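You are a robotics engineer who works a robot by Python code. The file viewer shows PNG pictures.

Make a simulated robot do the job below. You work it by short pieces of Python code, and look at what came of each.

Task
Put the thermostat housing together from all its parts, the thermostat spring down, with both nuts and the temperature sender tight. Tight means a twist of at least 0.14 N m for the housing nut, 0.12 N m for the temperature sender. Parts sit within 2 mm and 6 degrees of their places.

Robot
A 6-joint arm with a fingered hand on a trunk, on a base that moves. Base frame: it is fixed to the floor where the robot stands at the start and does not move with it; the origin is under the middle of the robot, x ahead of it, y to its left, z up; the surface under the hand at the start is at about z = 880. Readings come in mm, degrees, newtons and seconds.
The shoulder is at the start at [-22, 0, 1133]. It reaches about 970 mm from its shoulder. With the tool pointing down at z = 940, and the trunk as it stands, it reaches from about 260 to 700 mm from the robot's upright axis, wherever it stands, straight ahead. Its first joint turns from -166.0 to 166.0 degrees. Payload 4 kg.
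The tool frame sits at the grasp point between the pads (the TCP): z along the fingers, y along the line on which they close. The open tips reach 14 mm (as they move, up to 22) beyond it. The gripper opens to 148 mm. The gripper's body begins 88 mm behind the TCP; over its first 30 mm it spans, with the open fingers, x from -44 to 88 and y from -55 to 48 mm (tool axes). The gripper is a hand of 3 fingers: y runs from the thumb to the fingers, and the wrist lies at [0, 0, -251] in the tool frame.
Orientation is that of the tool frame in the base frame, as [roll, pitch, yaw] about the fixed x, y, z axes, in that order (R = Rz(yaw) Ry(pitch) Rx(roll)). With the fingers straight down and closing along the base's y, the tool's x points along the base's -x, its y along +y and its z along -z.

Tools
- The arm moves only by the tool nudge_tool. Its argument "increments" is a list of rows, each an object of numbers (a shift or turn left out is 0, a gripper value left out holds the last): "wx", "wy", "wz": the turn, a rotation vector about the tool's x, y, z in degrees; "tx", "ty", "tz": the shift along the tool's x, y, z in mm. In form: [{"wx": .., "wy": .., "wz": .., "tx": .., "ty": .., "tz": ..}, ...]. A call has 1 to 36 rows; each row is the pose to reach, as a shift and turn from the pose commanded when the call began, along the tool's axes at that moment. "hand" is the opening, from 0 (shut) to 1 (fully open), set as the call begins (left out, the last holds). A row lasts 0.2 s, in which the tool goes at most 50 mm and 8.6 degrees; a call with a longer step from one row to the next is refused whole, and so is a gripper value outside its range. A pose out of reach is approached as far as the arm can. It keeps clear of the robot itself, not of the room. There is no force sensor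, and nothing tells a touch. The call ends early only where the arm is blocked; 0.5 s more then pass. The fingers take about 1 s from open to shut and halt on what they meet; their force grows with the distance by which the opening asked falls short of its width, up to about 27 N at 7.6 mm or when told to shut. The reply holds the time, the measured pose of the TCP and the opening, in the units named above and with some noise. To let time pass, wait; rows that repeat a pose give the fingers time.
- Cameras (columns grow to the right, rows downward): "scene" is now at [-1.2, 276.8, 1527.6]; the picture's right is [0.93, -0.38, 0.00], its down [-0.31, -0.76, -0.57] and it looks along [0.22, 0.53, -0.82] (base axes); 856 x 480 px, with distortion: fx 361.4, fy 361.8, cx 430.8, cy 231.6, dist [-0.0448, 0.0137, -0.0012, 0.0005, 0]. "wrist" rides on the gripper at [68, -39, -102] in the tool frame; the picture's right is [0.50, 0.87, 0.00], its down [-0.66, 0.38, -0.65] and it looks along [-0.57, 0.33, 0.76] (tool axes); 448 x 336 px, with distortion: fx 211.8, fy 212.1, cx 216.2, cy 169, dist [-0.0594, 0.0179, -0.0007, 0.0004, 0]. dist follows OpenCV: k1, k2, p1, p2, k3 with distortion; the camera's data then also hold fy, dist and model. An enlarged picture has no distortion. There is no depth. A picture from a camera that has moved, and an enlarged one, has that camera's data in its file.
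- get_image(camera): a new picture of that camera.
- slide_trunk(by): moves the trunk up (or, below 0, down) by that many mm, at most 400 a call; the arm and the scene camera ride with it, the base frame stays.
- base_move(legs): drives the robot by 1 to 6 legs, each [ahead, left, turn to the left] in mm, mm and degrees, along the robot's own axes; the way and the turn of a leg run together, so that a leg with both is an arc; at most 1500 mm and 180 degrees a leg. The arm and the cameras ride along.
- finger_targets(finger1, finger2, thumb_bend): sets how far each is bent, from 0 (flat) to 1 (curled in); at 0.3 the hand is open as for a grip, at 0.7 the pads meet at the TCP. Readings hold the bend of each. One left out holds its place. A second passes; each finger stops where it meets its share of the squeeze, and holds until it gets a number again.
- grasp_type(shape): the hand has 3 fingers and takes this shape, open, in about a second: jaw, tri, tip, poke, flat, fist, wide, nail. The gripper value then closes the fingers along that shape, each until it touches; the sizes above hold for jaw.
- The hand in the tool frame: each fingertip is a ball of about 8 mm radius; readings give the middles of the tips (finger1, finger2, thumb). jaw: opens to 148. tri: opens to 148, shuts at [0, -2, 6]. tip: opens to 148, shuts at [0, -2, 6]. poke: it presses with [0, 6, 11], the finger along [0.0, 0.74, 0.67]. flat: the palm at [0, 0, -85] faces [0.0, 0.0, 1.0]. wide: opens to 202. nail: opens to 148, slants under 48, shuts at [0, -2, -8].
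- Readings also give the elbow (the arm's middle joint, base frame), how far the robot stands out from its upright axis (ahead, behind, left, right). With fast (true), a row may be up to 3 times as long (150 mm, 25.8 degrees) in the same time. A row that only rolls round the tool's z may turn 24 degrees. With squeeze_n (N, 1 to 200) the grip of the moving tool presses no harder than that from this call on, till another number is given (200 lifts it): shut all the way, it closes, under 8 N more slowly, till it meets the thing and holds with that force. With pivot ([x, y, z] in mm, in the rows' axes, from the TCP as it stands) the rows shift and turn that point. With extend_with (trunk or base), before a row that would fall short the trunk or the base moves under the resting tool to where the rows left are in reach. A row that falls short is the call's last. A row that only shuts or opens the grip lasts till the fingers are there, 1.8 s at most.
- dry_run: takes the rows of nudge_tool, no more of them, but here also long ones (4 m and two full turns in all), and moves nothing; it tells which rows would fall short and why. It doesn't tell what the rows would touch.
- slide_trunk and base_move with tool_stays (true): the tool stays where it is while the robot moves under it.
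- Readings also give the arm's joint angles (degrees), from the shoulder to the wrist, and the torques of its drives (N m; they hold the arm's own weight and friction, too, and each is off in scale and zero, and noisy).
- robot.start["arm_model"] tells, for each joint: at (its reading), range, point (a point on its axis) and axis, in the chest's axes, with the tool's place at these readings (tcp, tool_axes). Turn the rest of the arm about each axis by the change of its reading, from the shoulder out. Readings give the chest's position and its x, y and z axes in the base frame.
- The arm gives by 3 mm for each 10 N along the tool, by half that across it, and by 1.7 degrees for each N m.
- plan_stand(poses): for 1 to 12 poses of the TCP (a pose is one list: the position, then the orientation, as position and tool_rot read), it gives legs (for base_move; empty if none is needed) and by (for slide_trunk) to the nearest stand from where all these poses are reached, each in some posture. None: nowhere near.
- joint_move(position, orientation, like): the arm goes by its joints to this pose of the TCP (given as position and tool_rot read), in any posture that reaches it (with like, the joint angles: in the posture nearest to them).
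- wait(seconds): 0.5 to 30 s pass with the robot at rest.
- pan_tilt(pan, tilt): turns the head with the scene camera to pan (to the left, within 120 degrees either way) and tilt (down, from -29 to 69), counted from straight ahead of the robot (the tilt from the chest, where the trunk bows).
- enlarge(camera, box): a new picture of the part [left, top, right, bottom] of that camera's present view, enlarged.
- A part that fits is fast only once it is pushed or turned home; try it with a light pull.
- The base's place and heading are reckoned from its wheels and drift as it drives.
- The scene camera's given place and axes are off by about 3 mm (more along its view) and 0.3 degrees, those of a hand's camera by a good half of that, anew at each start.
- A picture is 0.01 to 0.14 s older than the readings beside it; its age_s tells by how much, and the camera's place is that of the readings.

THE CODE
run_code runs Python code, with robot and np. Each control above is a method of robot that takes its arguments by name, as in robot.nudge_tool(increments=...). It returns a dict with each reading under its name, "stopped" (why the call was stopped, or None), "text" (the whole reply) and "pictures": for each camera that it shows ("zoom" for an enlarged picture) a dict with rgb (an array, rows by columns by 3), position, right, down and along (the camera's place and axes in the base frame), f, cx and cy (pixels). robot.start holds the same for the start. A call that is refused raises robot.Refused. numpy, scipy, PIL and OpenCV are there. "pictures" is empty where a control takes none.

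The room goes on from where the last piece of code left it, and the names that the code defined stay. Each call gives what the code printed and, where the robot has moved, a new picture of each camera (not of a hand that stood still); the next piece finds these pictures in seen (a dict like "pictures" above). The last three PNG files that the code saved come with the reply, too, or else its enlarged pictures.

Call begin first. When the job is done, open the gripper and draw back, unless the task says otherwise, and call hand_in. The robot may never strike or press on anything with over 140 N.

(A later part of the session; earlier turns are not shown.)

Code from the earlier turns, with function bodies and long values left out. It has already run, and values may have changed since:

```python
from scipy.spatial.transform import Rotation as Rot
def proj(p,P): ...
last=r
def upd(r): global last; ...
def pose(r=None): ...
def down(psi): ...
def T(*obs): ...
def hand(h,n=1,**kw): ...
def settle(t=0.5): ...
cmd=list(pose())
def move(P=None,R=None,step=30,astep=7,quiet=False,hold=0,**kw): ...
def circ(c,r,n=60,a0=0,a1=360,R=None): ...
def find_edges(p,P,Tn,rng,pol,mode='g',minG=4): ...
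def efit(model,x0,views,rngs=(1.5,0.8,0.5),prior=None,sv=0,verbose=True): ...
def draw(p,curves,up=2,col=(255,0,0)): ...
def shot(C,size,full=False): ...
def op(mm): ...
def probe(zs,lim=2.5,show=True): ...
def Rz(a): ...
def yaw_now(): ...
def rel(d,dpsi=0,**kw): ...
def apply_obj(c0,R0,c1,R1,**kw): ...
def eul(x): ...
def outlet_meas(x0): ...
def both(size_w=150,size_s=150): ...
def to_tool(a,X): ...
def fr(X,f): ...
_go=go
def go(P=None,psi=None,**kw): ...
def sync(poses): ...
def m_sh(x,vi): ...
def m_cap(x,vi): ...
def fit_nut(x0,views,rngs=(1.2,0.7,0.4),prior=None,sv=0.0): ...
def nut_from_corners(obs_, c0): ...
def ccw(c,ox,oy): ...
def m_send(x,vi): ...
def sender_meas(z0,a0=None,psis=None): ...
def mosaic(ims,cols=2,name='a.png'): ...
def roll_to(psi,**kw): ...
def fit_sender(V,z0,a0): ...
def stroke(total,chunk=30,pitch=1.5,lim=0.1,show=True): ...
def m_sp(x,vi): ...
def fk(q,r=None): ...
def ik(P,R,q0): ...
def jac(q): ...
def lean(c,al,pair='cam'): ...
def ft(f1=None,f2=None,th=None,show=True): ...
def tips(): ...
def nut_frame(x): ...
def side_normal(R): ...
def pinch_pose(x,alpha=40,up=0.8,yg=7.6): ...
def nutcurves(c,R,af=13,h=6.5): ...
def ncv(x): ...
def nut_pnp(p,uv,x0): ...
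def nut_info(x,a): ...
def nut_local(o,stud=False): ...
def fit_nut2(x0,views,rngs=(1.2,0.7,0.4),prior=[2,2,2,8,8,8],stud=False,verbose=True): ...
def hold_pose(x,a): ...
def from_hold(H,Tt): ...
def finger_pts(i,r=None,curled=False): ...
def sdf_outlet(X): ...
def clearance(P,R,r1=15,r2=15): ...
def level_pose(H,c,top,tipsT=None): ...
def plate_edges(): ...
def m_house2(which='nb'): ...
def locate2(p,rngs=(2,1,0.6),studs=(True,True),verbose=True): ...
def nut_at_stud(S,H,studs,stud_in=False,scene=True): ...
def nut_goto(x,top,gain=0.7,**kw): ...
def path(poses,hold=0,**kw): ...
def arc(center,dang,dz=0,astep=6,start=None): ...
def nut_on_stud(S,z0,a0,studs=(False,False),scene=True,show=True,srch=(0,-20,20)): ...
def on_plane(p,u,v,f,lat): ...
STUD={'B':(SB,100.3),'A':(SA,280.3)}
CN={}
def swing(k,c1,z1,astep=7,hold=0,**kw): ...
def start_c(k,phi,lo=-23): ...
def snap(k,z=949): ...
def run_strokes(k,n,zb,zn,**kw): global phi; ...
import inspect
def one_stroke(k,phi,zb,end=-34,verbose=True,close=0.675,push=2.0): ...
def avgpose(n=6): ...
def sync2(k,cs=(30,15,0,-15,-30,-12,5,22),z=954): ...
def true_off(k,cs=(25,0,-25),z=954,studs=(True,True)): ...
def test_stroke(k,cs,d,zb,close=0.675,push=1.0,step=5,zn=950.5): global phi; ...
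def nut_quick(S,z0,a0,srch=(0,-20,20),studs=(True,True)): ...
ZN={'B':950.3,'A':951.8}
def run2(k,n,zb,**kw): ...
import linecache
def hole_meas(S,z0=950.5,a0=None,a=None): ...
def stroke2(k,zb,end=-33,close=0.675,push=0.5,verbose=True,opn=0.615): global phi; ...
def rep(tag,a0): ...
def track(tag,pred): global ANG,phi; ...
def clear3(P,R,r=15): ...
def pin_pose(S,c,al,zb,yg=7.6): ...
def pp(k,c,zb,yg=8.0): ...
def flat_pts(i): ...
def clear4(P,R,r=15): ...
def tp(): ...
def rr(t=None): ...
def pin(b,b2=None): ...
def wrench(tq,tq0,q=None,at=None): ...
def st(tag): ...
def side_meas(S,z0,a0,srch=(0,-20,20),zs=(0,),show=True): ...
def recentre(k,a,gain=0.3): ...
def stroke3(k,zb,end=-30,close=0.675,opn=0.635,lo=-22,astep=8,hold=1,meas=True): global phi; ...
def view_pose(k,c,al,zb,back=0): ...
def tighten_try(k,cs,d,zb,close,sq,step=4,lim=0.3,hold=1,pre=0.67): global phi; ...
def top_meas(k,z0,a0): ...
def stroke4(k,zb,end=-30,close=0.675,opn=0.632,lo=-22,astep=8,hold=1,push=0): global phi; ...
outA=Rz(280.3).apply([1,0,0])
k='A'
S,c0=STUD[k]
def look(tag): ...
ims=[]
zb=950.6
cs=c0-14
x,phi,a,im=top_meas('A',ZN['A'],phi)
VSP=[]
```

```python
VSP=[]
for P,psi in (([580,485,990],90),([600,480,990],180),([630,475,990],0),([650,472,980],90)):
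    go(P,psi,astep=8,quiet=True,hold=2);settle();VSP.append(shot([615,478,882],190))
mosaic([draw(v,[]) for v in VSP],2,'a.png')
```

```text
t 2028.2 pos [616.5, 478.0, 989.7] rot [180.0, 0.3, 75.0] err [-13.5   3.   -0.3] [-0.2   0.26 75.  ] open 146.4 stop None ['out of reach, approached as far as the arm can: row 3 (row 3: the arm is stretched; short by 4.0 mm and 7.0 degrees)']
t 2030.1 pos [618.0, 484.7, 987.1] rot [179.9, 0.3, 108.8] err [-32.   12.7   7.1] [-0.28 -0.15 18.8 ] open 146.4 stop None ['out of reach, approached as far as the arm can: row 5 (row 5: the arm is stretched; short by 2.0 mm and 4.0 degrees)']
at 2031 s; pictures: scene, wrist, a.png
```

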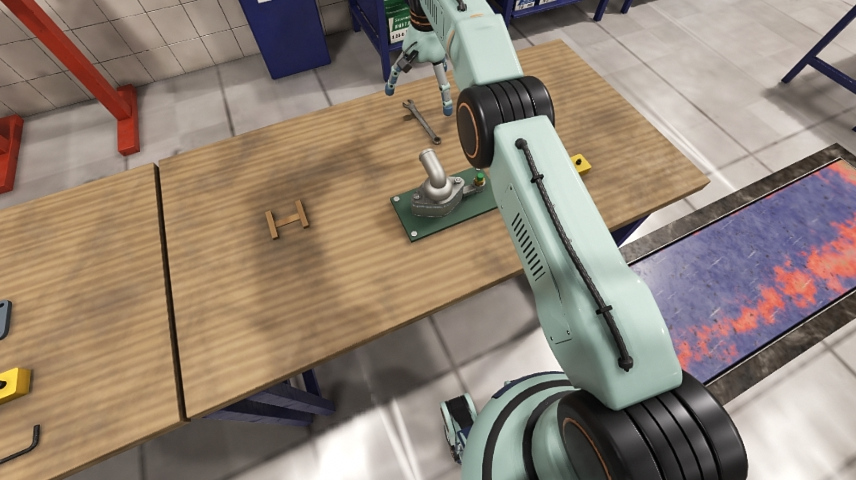

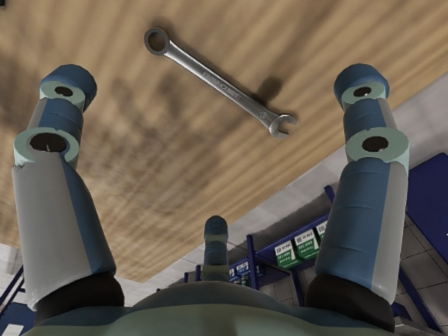

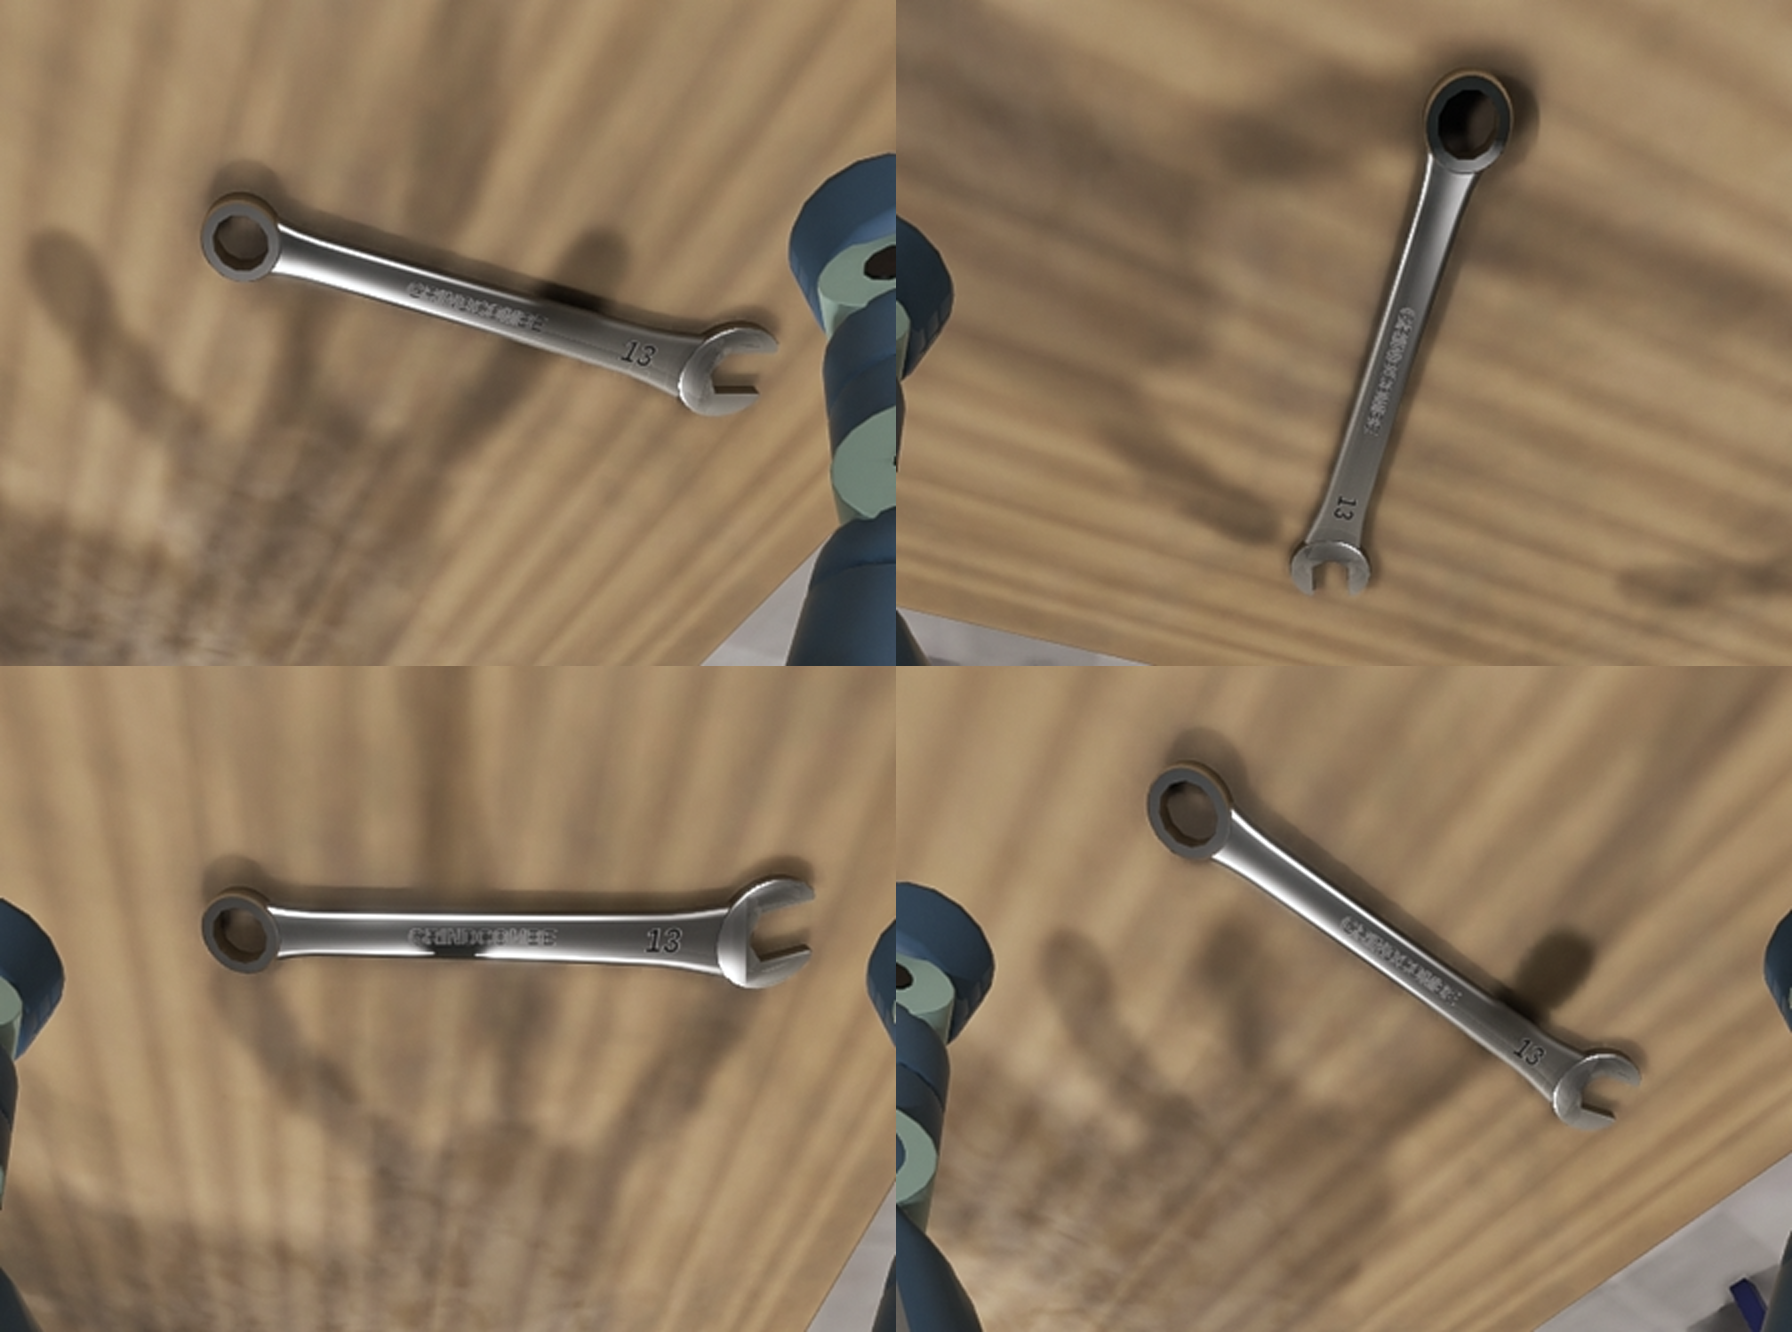

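```python
P,R=pose();cmd[0],cmd[1]=P,R;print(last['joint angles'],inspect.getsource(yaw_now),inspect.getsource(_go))
move([590,480,970],down(108.8),quiet=True)
sync([([585,482,965],90),([580,486,955],130),([588,480,960],170),([575,484,950],60),([585,482,962],20)])
RV=[]
for P,psi in (([560,486,925],20),([560,486,925],110),([565,486,925],200)):
    go(P,psi,astep=8,quiet=True,hold=2);settle();RV.append(shot([556,486,885],45))
JV=[]
for P,psi in (([615,476,930],150),([615,476,930],60),([612,476,925],30)):
    go(P,psi,astep=8,quiet=True,hold=2);settle();JV.append(shot([680,470,885],55))
mosaic([draw(v,[]) for v in RV+JV],3,'a.png')
```

```text
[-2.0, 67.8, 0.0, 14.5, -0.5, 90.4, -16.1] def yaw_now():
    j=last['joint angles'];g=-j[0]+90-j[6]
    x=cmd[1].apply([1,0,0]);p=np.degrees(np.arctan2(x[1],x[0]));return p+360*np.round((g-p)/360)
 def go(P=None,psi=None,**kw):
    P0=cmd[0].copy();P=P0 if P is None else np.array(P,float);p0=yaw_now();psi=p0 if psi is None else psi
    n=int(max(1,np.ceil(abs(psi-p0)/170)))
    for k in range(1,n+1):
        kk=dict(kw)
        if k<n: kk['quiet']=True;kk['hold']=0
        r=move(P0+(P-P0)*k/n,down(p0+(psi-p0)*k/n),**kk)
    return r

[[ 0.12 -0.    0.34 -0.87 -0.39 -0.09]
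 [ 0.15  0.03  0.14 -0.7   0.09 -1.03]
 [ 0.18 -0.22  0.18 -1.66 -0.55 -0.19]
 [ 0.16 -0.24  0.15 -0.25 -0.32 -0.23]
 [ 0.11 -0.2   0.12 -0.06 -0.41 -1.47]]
at 2059 s; pictures: scene, wrist, a.png
```

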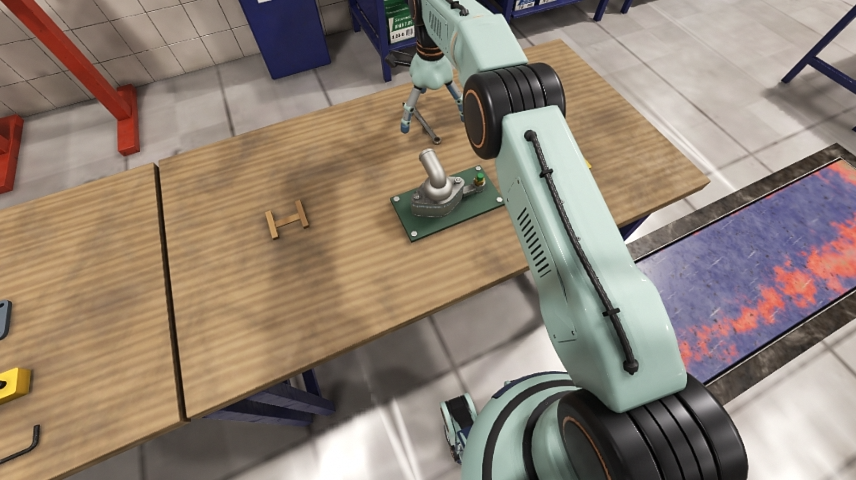

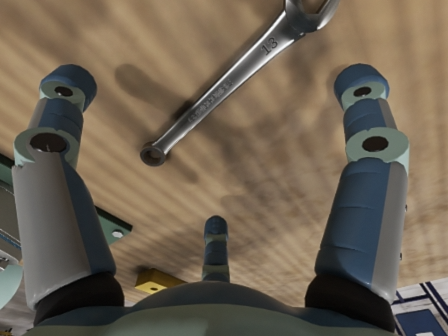

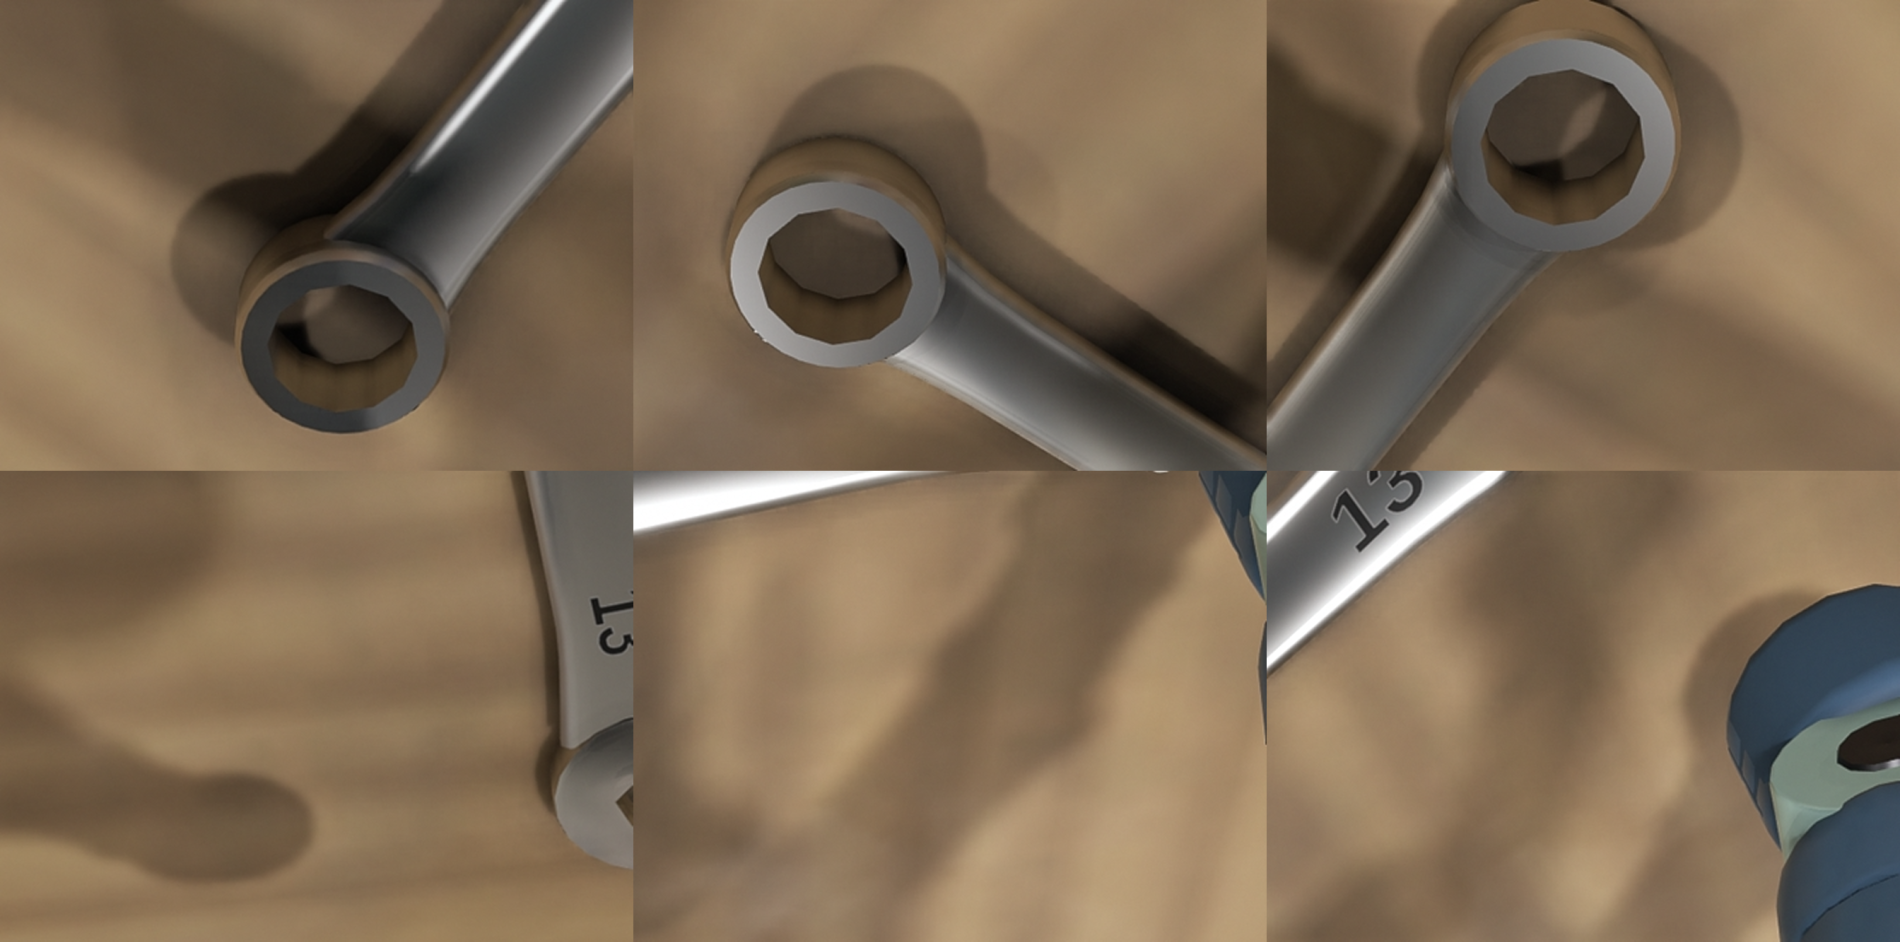

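```python
f=448/633
RC=T((RV[0],342*f,348*f),(RV[1],(835-633)*f,276*f),(RV[2],(1562-1266)*f,147*f));print('ring top centre',RC)
def m_ring(x,vi):
    R=Rot.from_rotvec([x[5],x[6],0],degrees=True);return [(*circ(x[:3],x[3],36,R=R),0,'g'),(*circ(x[:3],x[4],36,R=R),0,'g')]
xr,_=efit(m_ring,[*RC,7.3,10.2,0,0],RV,rngs=(1,.6,.4),sv=0.4);print(xr)
JC=T((VSP[0],735/2,370/2),(VSP[1],(1332-896)/2,575/2),(VSP[2],785/2,(932-666)/2),(VSP[3],(1603-896)/2,(1088-666)/2));print('jaw',JC)
JV=[]
for P,psi in (([612,500,925],30),([612,505,925],90),([612,505,925],160),([612,505,935],-20)):
    go(P,psi,astep=8,quiet=True,hold=2);settle();JV.append(shot(JC,50))
mosaic([draw(v,[]) for v in JV],2,'a.png')
```

```text
[550.81 476.42 888.28] [0.17 0.23 0.15]
ring top centre [550.81 476.42 888.28]
fit [550.84 476.4  888.63   7.28  10.07  -0.04   0.37] n 198 med mm 0.028
[550.84 476.4  888.63   7.28  10.07  -0.04   0.37]
[700.99 514.66 882.94] [3.77 3.76 2.66 4.72]
jaw [700.99 514.66 882.94]
at 2072 s; pictures: scene, wrist, a.png
```

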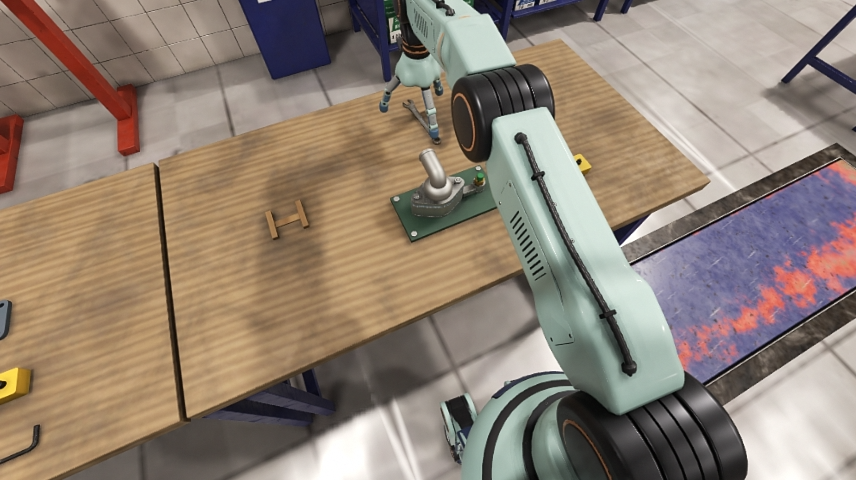

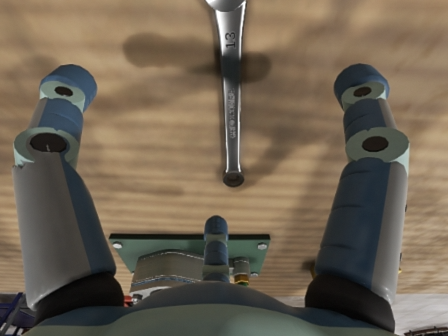

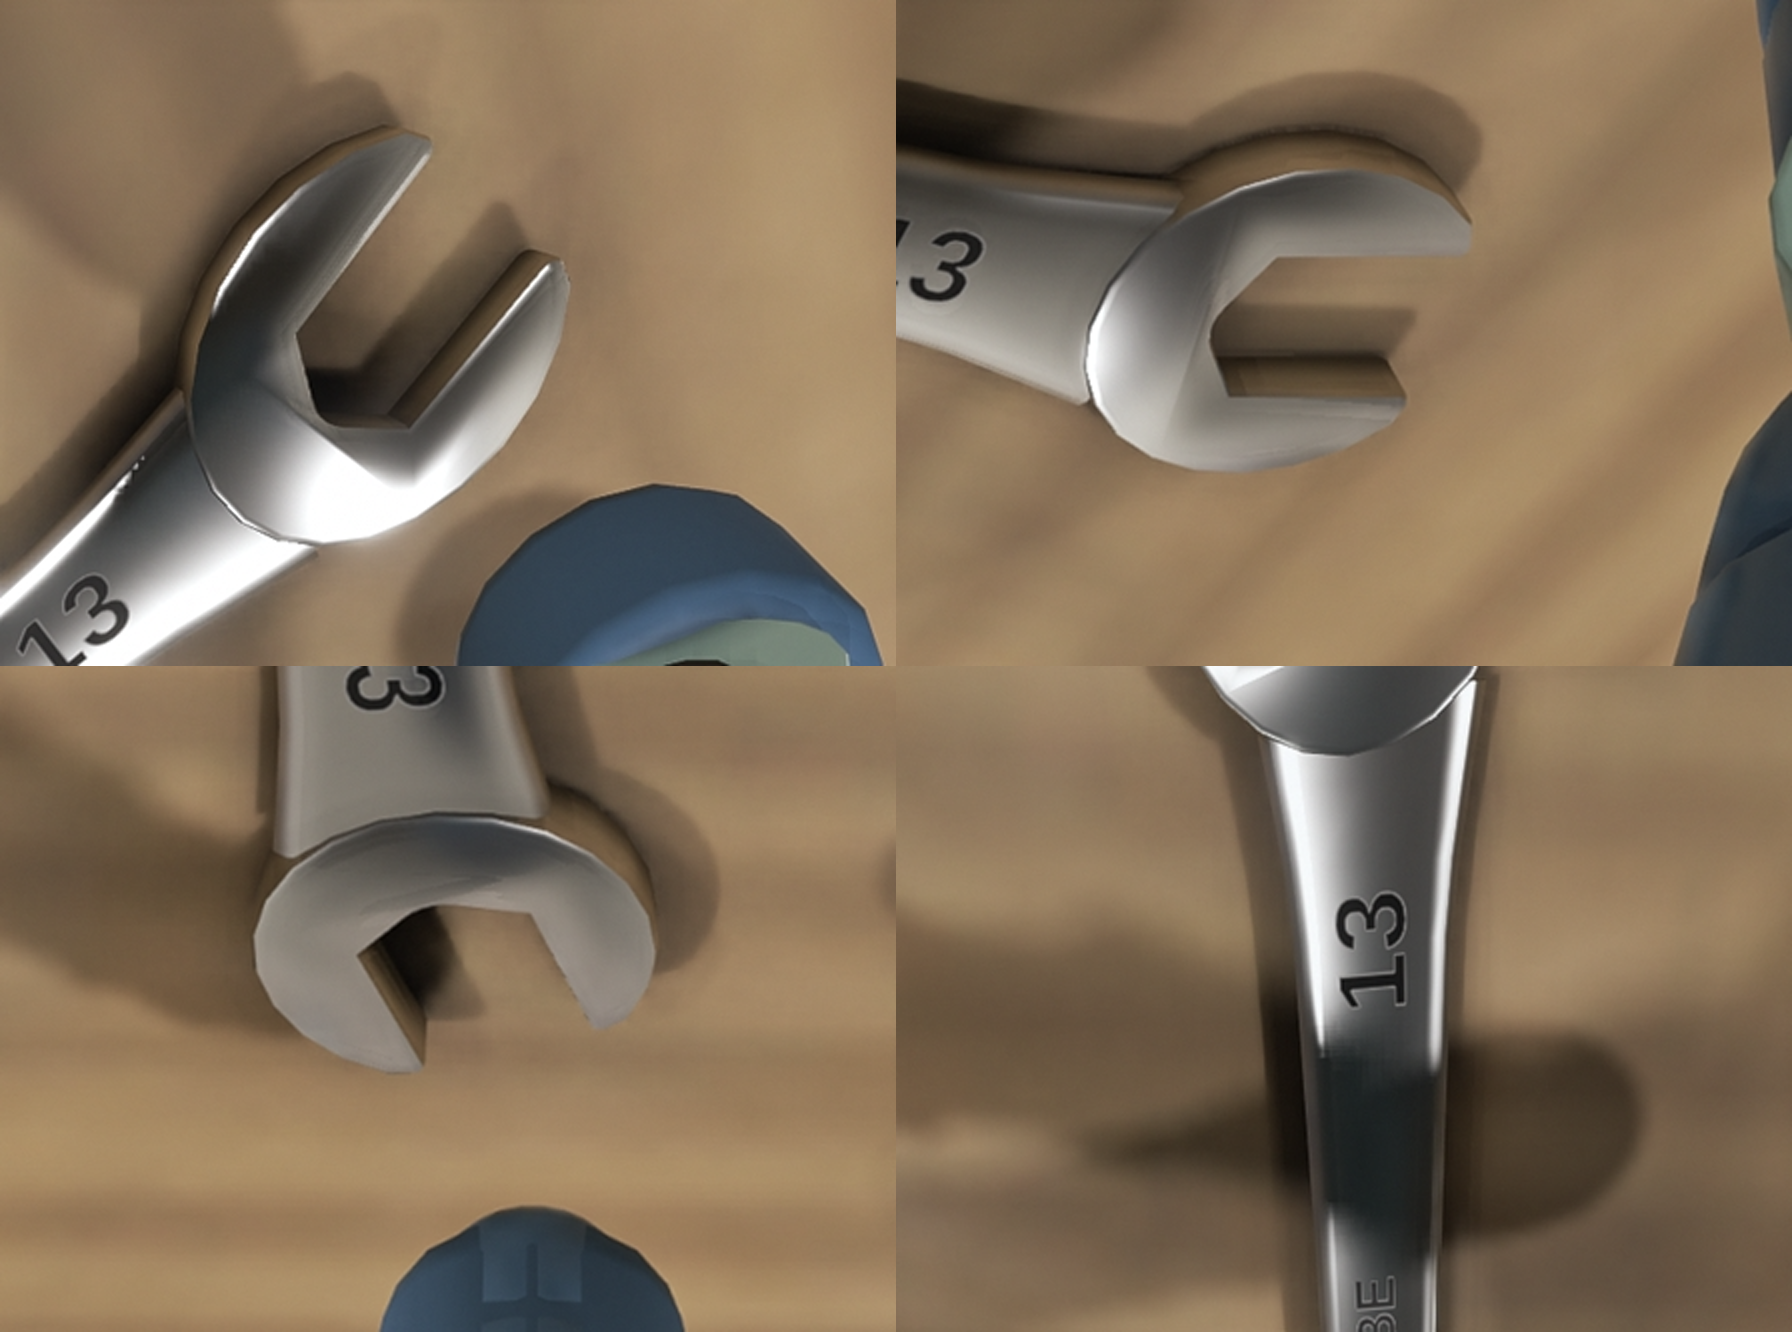

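```python
def T3(p0,p1,p2): return T((JV[0],p0[0]/2,p0[1]/2),(JV[1],(p1[0]-896)/2,p1[1]/2),(JV[2],p2[0]/2,(p2[1]-666)/2))
J1t=T3((431,153),(1468,254),(598,1029));J1r=T3((297,332),(1278,257),(532,913))
J2t=T3((555,259),(1406,396),(420,1069));J2r=T3((409,427),(1228,395),(359,955))
J2tb=T3((526,250),(1388,356),(426,1020))
print(J1t,J1r,J2t,J2r,J2tb)
dj=((J1t-J1r)+(J2t-J2r));dj[2]=0;dj/=np.linalg.norm(dj);nj=np.array([-dj[1],dj[0],0])
print('jaw dir',np.degrees(np.arctan2(dj[1],dj[0])),'gap',(J1t-J2t)@nj,(J1r-J2r)@nj,'len',(J1t-J1r)@dj,(J2t-J2r)@dj)
JM=(J1r+J2r)/2;print(JM,np.degrees(np.arctan2(*(JM-xr[:3])[[1,0]])),np.linalg.norm(JM-xr[:3]))
ims=[]
for P,psi in (([600,490,925],104),([600,490,925],14)):
    go(P,psi,astep=8,quiet=True,hold=2);settle();a=shot([615,492,885],70);ims.append(draw(a,[]));JV.append(a)
mosaic(ims,2,'a.png')
```

```text
[701.2  525.85 884.95] [0.22 0.4  0.49]
[689.58 518.73 884.69] [0.14 0.34 0.47]
[708.64 513.5  884.26] [0.12 0.19 0.3 ]
[696.06 507.02 884.75] [0.16 0.28 0.41]
[708.46 513.75 879.66] [0.25 0.26 0.41]
[701.2  525.85 884.95] [689.58 518.73 884.69] [708.64 513.5  884.26] [696.06 507.02 884.75] [708.46 513.75 879.66]
jaw dir 29.32604652552254 gap 14.408579890817544 13.383513295575444 len 13.618183757936976 14.141786885181872
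[692.82 512.88 884.72] 14.407085265604971 146.64529506681143
at 2079 s; pictures: scene, wrist, a.png
```

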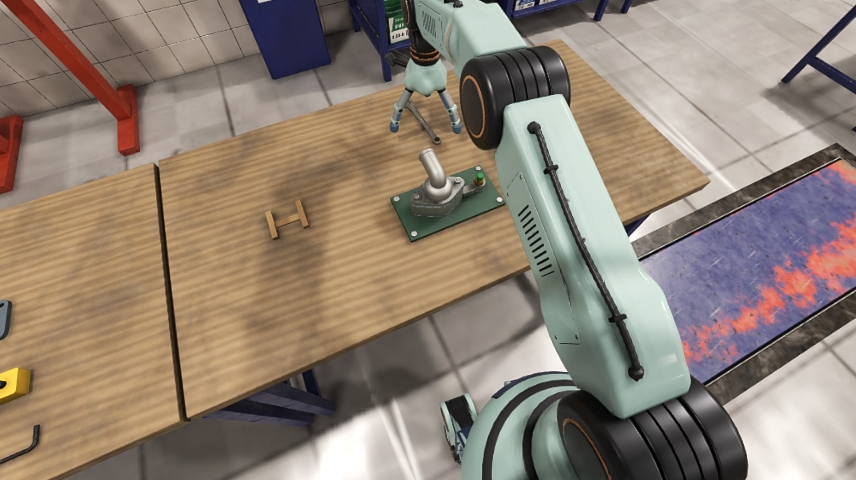

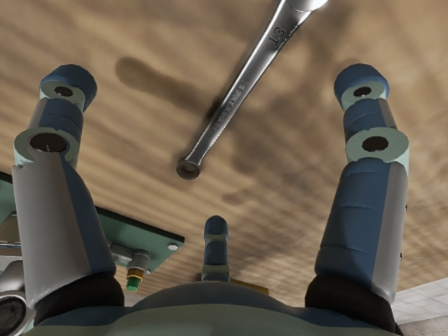

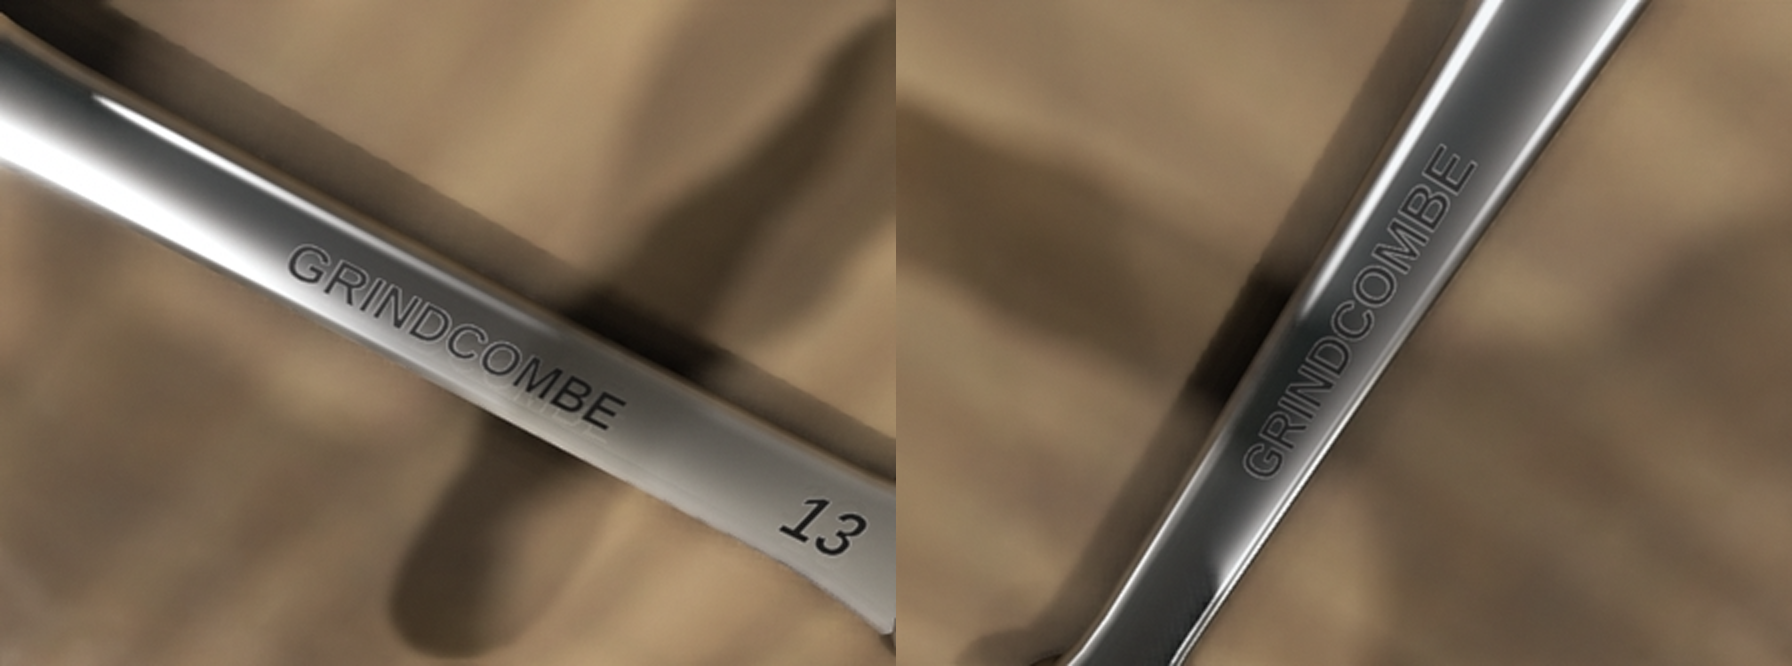

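```python
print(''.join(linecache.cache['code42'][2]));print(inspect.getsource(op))
SH=14.4;es=Rz(SH).apply([1,0,0]);ns=Rz(SH).apply([0,1,0]);R0s=np.array([*xr[:2],0])
def m_h(x,vi):
    t=np.linspace(45,95,24)[:,None];o=[]
    for sg in (1,-1):
        P=R0s+es*t+ns*(x[0]+sg*x[1])+[0,0,x[2]];o.append((P,np.tile(es,(24,1)),0,'g'))
    return o
Vh=JV[-2:]
xh,_=efit(m_h,[0,5.8,884],Vh,rngs=(1.5,1,.5));
go([608,491,925],SH,quiet=True)
upd(robot.grasp_type(shape='nail'))
for w in (40,26,16,11.5,26):
    hand(op(w),6,squeeze_n=10);settle(0.5);print(w,last['opening'],last['fingertips'])
a=shot(cmd[0],80)
mosaic([draw(v,m_h(xh,0)) for v in Vh]+[draw(a,[])],3,'a.png')
```

```text
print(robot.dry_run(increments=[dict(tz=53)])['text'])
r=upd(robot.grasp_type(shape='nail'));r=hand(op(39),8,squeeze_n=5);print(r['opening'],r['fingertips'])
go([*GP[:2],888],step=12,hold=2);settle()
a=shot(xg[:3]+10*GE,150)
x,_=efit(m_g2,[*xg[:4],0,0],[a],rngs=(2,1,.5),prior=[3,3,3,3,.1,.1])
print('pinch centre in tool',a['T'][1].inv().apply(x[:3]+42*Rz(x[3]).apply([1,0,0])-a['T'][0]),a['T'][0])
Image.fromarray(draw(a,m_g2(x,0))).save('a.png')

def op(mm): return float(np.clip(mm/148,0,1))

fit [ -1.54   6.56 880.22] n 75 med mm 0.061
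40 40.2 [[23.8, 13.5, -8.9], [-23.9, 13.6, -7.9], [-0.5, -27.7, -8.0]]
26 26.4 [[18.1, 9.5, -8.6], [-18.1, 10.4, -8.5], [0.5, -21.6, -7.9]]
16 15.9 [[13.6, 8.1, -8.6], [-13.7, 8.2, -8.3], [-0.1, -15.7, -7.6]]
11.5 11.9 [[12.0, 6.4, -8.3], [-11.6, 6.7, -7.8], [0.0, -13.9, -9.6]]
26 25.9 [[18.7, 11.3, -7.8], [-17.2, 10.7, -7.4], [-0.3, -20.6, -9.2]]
at 2095 s; pictures: scene, wrist, a.png
```

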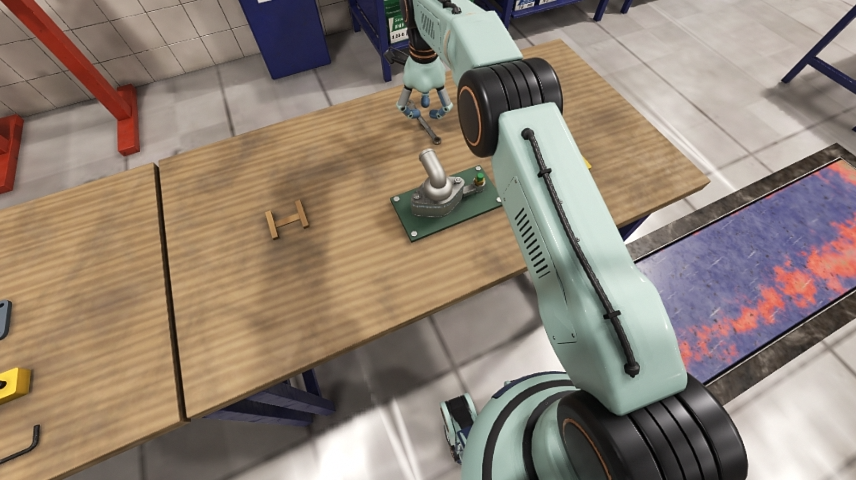

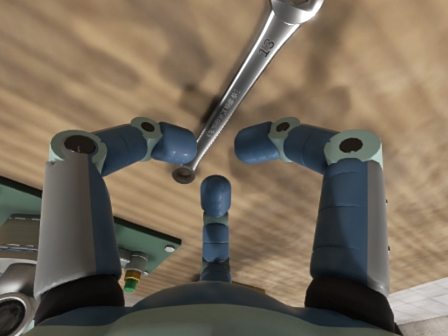

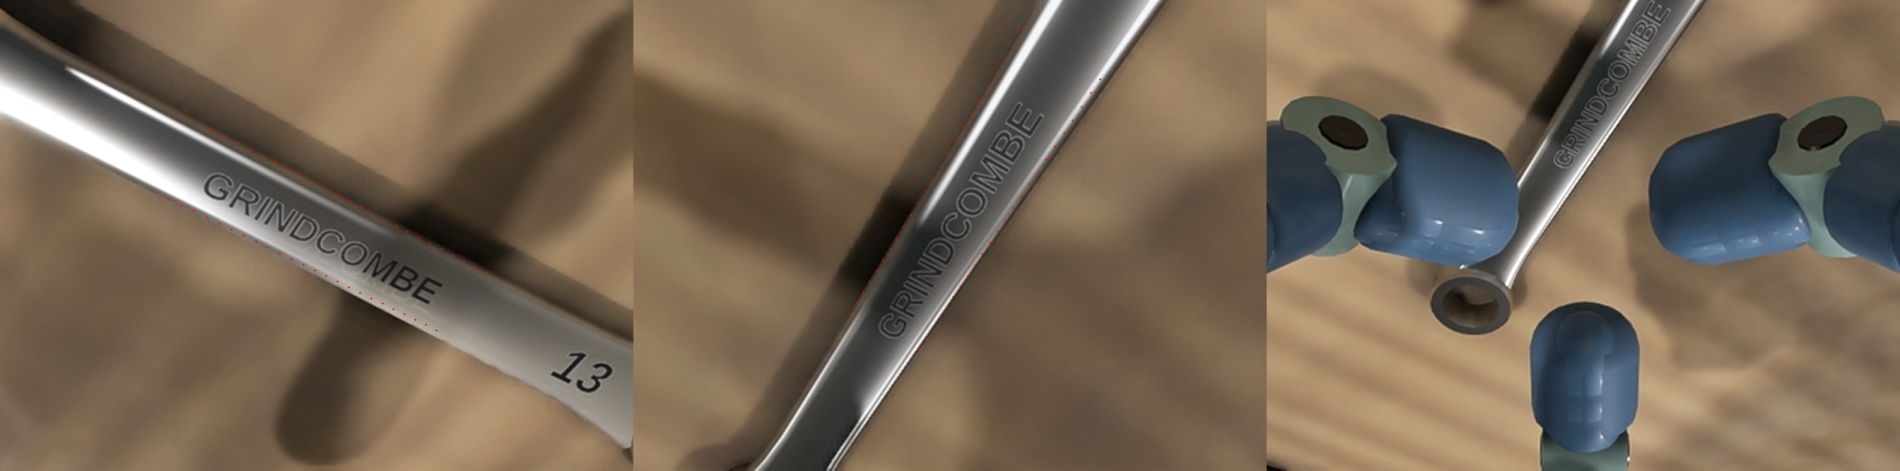

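```python
hand(op(38),5,squeeze_n=8)
GS=R0s+es*69+ns*5.3;print(GS)
go([600,490,930],194.4,astep=14,quiet=True)
go([*GS[:2],900],194.4,step=10,hold=2);settle();print(last['joint angles'])
a=shot([*(R0s+es*69)[:2],884],70);a2=shot(JC,50)
o=probe([890,887,885,884,883,882.2,881.4,880.6,879.8,879],lim=1.6)
a3=shot([*(R0s+es*69)[:2],884],70);a4=shot(JC,50)
ax_=[R0s+es*np.linspace(0,150,76)[:,None]+[0,0,886]]
mosaic([draw(a,ax_),draw(a2,ax_),draw(a3,ax_),draw(a4,ax_)],2,'a.png')
```

```text
[616.35 498.69   0.  ]
t 2101.3 pos [615.3, 500.3, 899.7] rot [-179.8, 0.0, -165.9] err [-1.05  1.61 -0.3 ] [-0.19 -0.05 -0.3 ] open 37.1 stop None []
[-3.2, 68.0, 0.0, 28.2, -0.6, 76.7, -100.4]
890 [616.8, 499.1, 891.1] 1.1 [-25.54  -6.27  -0.04  -0.05] [-8.  -8.2 -9.7] 37.0
887 [616.5, 499.7, 887.2] 0.2 [-25.34  -6.65  -0.04  -0.03] [-8.  -8.2 -9.7] 37.0
885 [616.7, 498.6, 884.0] -1.0 [-25.46  -6.58  -0.09   0.  ] [-8.  -8.2 -9.7] 37.0
884 [616.5, 500.9, 882.6] -1.4 [-25.46  -6.66  -0.1   -0.03] [-8.  -8.2 -9.7] 37.0
883 [615.6, 500.9, 882.6] -0.4 [-25.5   -6.58  -0.08  -0.01] [-8.  -8.2 -9.7] 37.0
882.2 [615.6, 500.9, 882.8] 0.6 [-25.4   -6.38  -0.03  -0.02] [-8.  -8.2 -9.7] 37.0
881.4 [615.8, 500.0, 881.6] 0.2 [-25.57  -6.6   -0.04  -0.01] [-8.  -8.2 -9.7] 37.0
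880.6 [615.1, 500.4, 879.9] -0.7 [-25.46  -6.47  -0.04  -0.03] [-8.  -8.2 -9.7] 37.0
879.8 [617.0, 499.0, 880.2] 0.4 [-24.52  -6.35  -0.01  -0.02] [-8.  -8.2 -9.7] 37.1
879 [617.0, 499.1, 880.2] 1.2 [-23.89  -5.04   0.    -0.03] [-8.  -8.2 -9.7] 37.9
at 2107 s; pictures: scene, wrist, a.png
```

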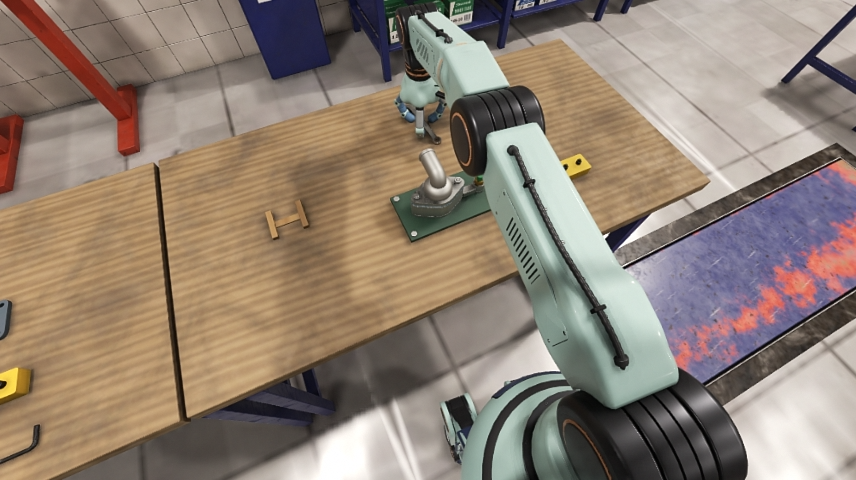

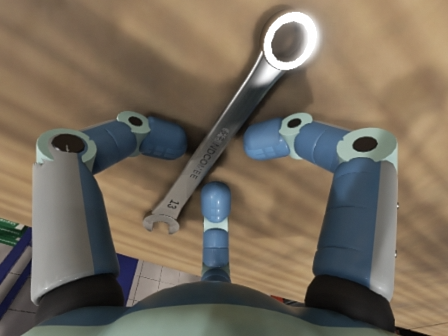

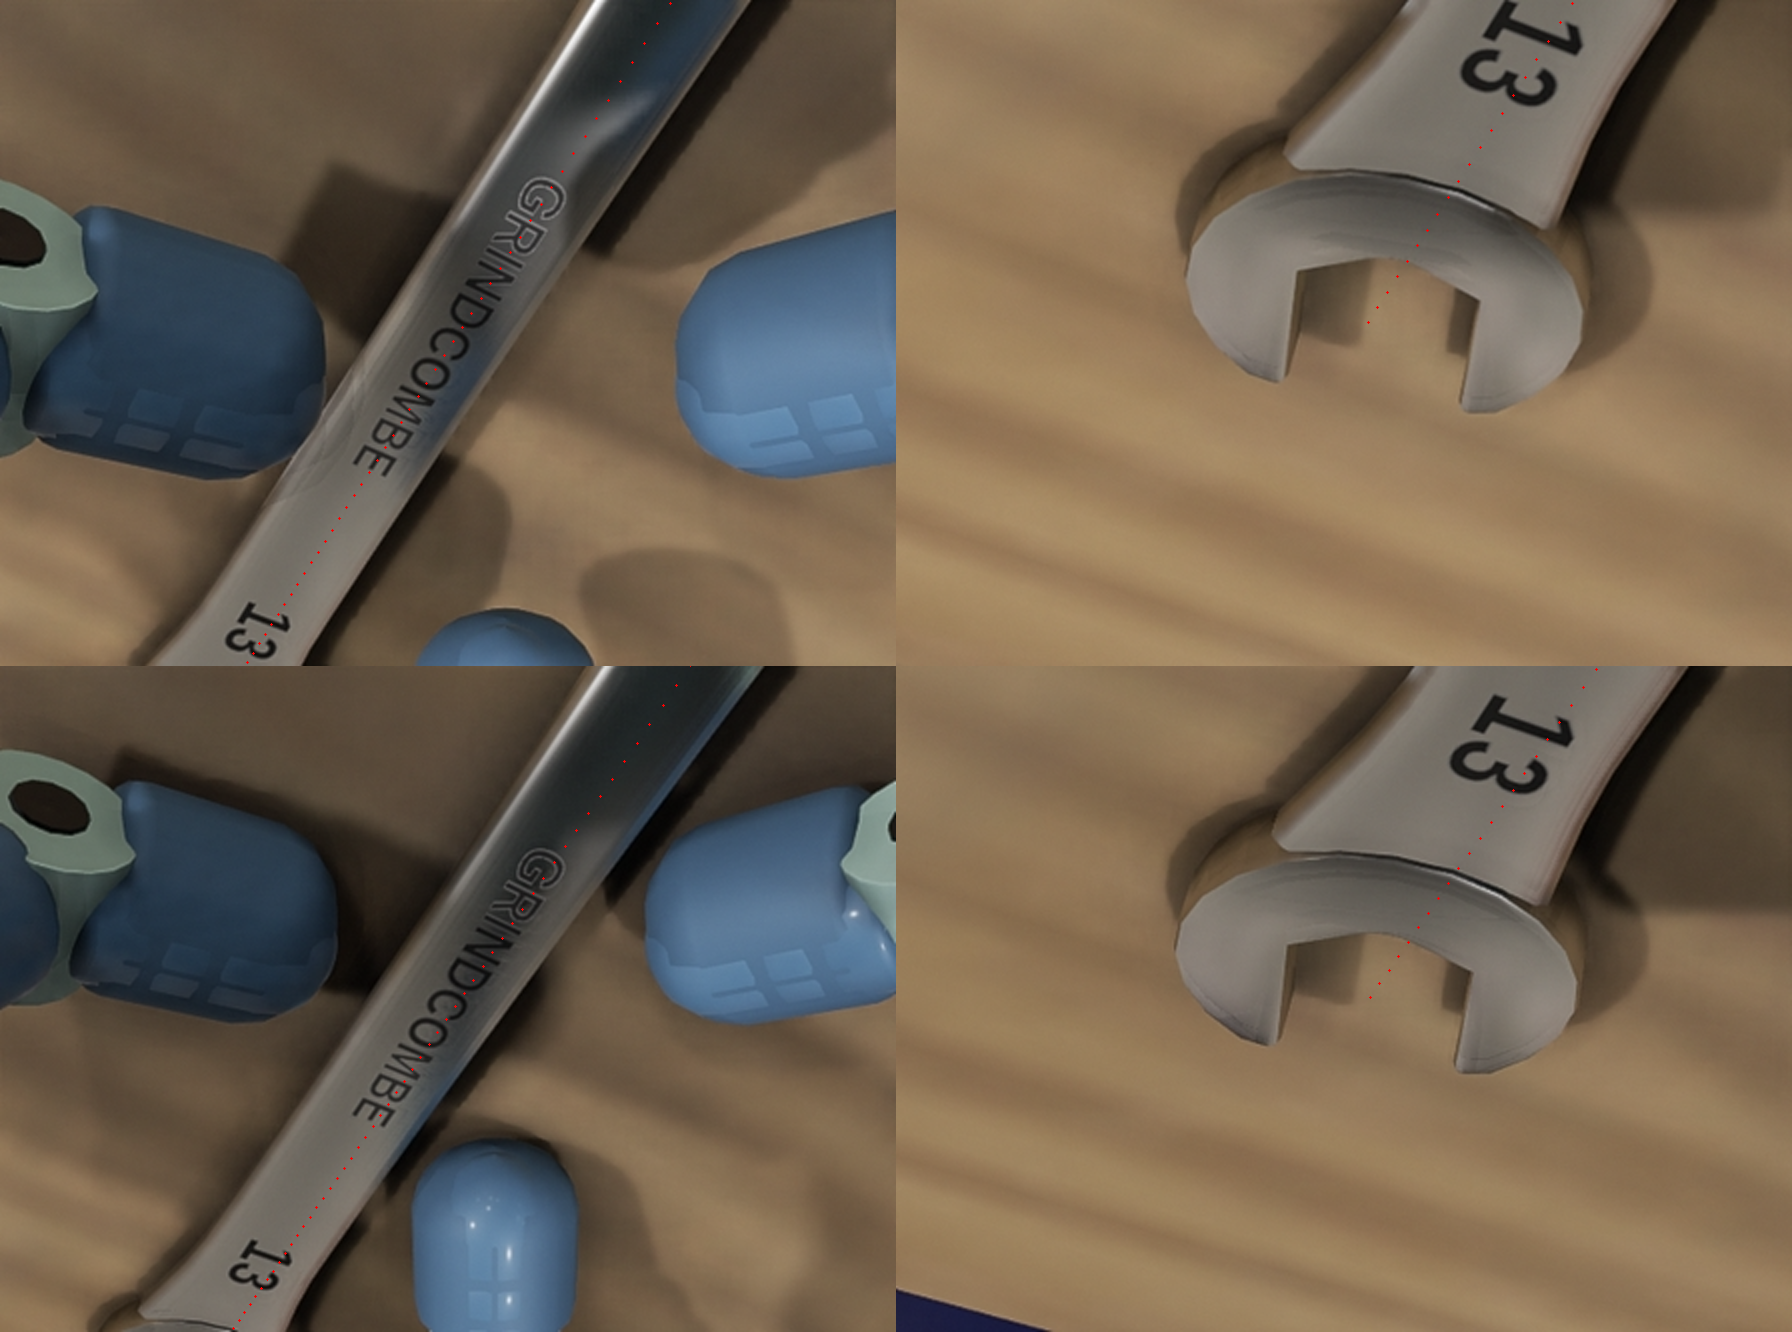

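```python
move(cmd[0]+[0,0,1.4],None,quiet=True);move(cmd[0]-0.8*ns+[0,0,-0.3],None,quiet=True,hold=1);print(cmd[0],last['joint torques'])
SPICK=(cmd[0].copy(),cmd[1])
r=hand(0,10,squeeze_n=8);print(r['opening'],r['fingertips'],r['joint torques'])
ims=[draw(shot(cmd[0]+[0,0,3],70),[]),draw(shot(JC,50),[])]
rel([0,0,10],step=3,hold=2,quiet=True);settle();print(last['opening'],last['fingertips'],last['joint torques'])
ims+=[draw(shot(cmd[0]+[0,0,3],70),[]),draw(shot(JC+[0,0,10],50),[])]
mosaic(ims,2,'a.png')
```

```text
[616.55 497.92 880.1 ] [0.71, -24.09, -0.01, -5.91, -0.2, -0.01, 0.0]
10.1 [[7.1, 4.8, -8.4], [-6.6, 5.1, -8.0], [-0.2, -19.4, -8.0]] [0.19, -23.13, 0.14, -5.37, -0.05, 0.0, -0.03]
9.5 [[6.9, 3.9, -8.6], [-6.6, 5.1, -8.0], [-0.2, -19.4, -8.0]] [0.15, -25.89, -0.17, -6.81, -0.1, -0.05, -0.01]
at 2113 s; pictures: scene, wrist, a.png
```

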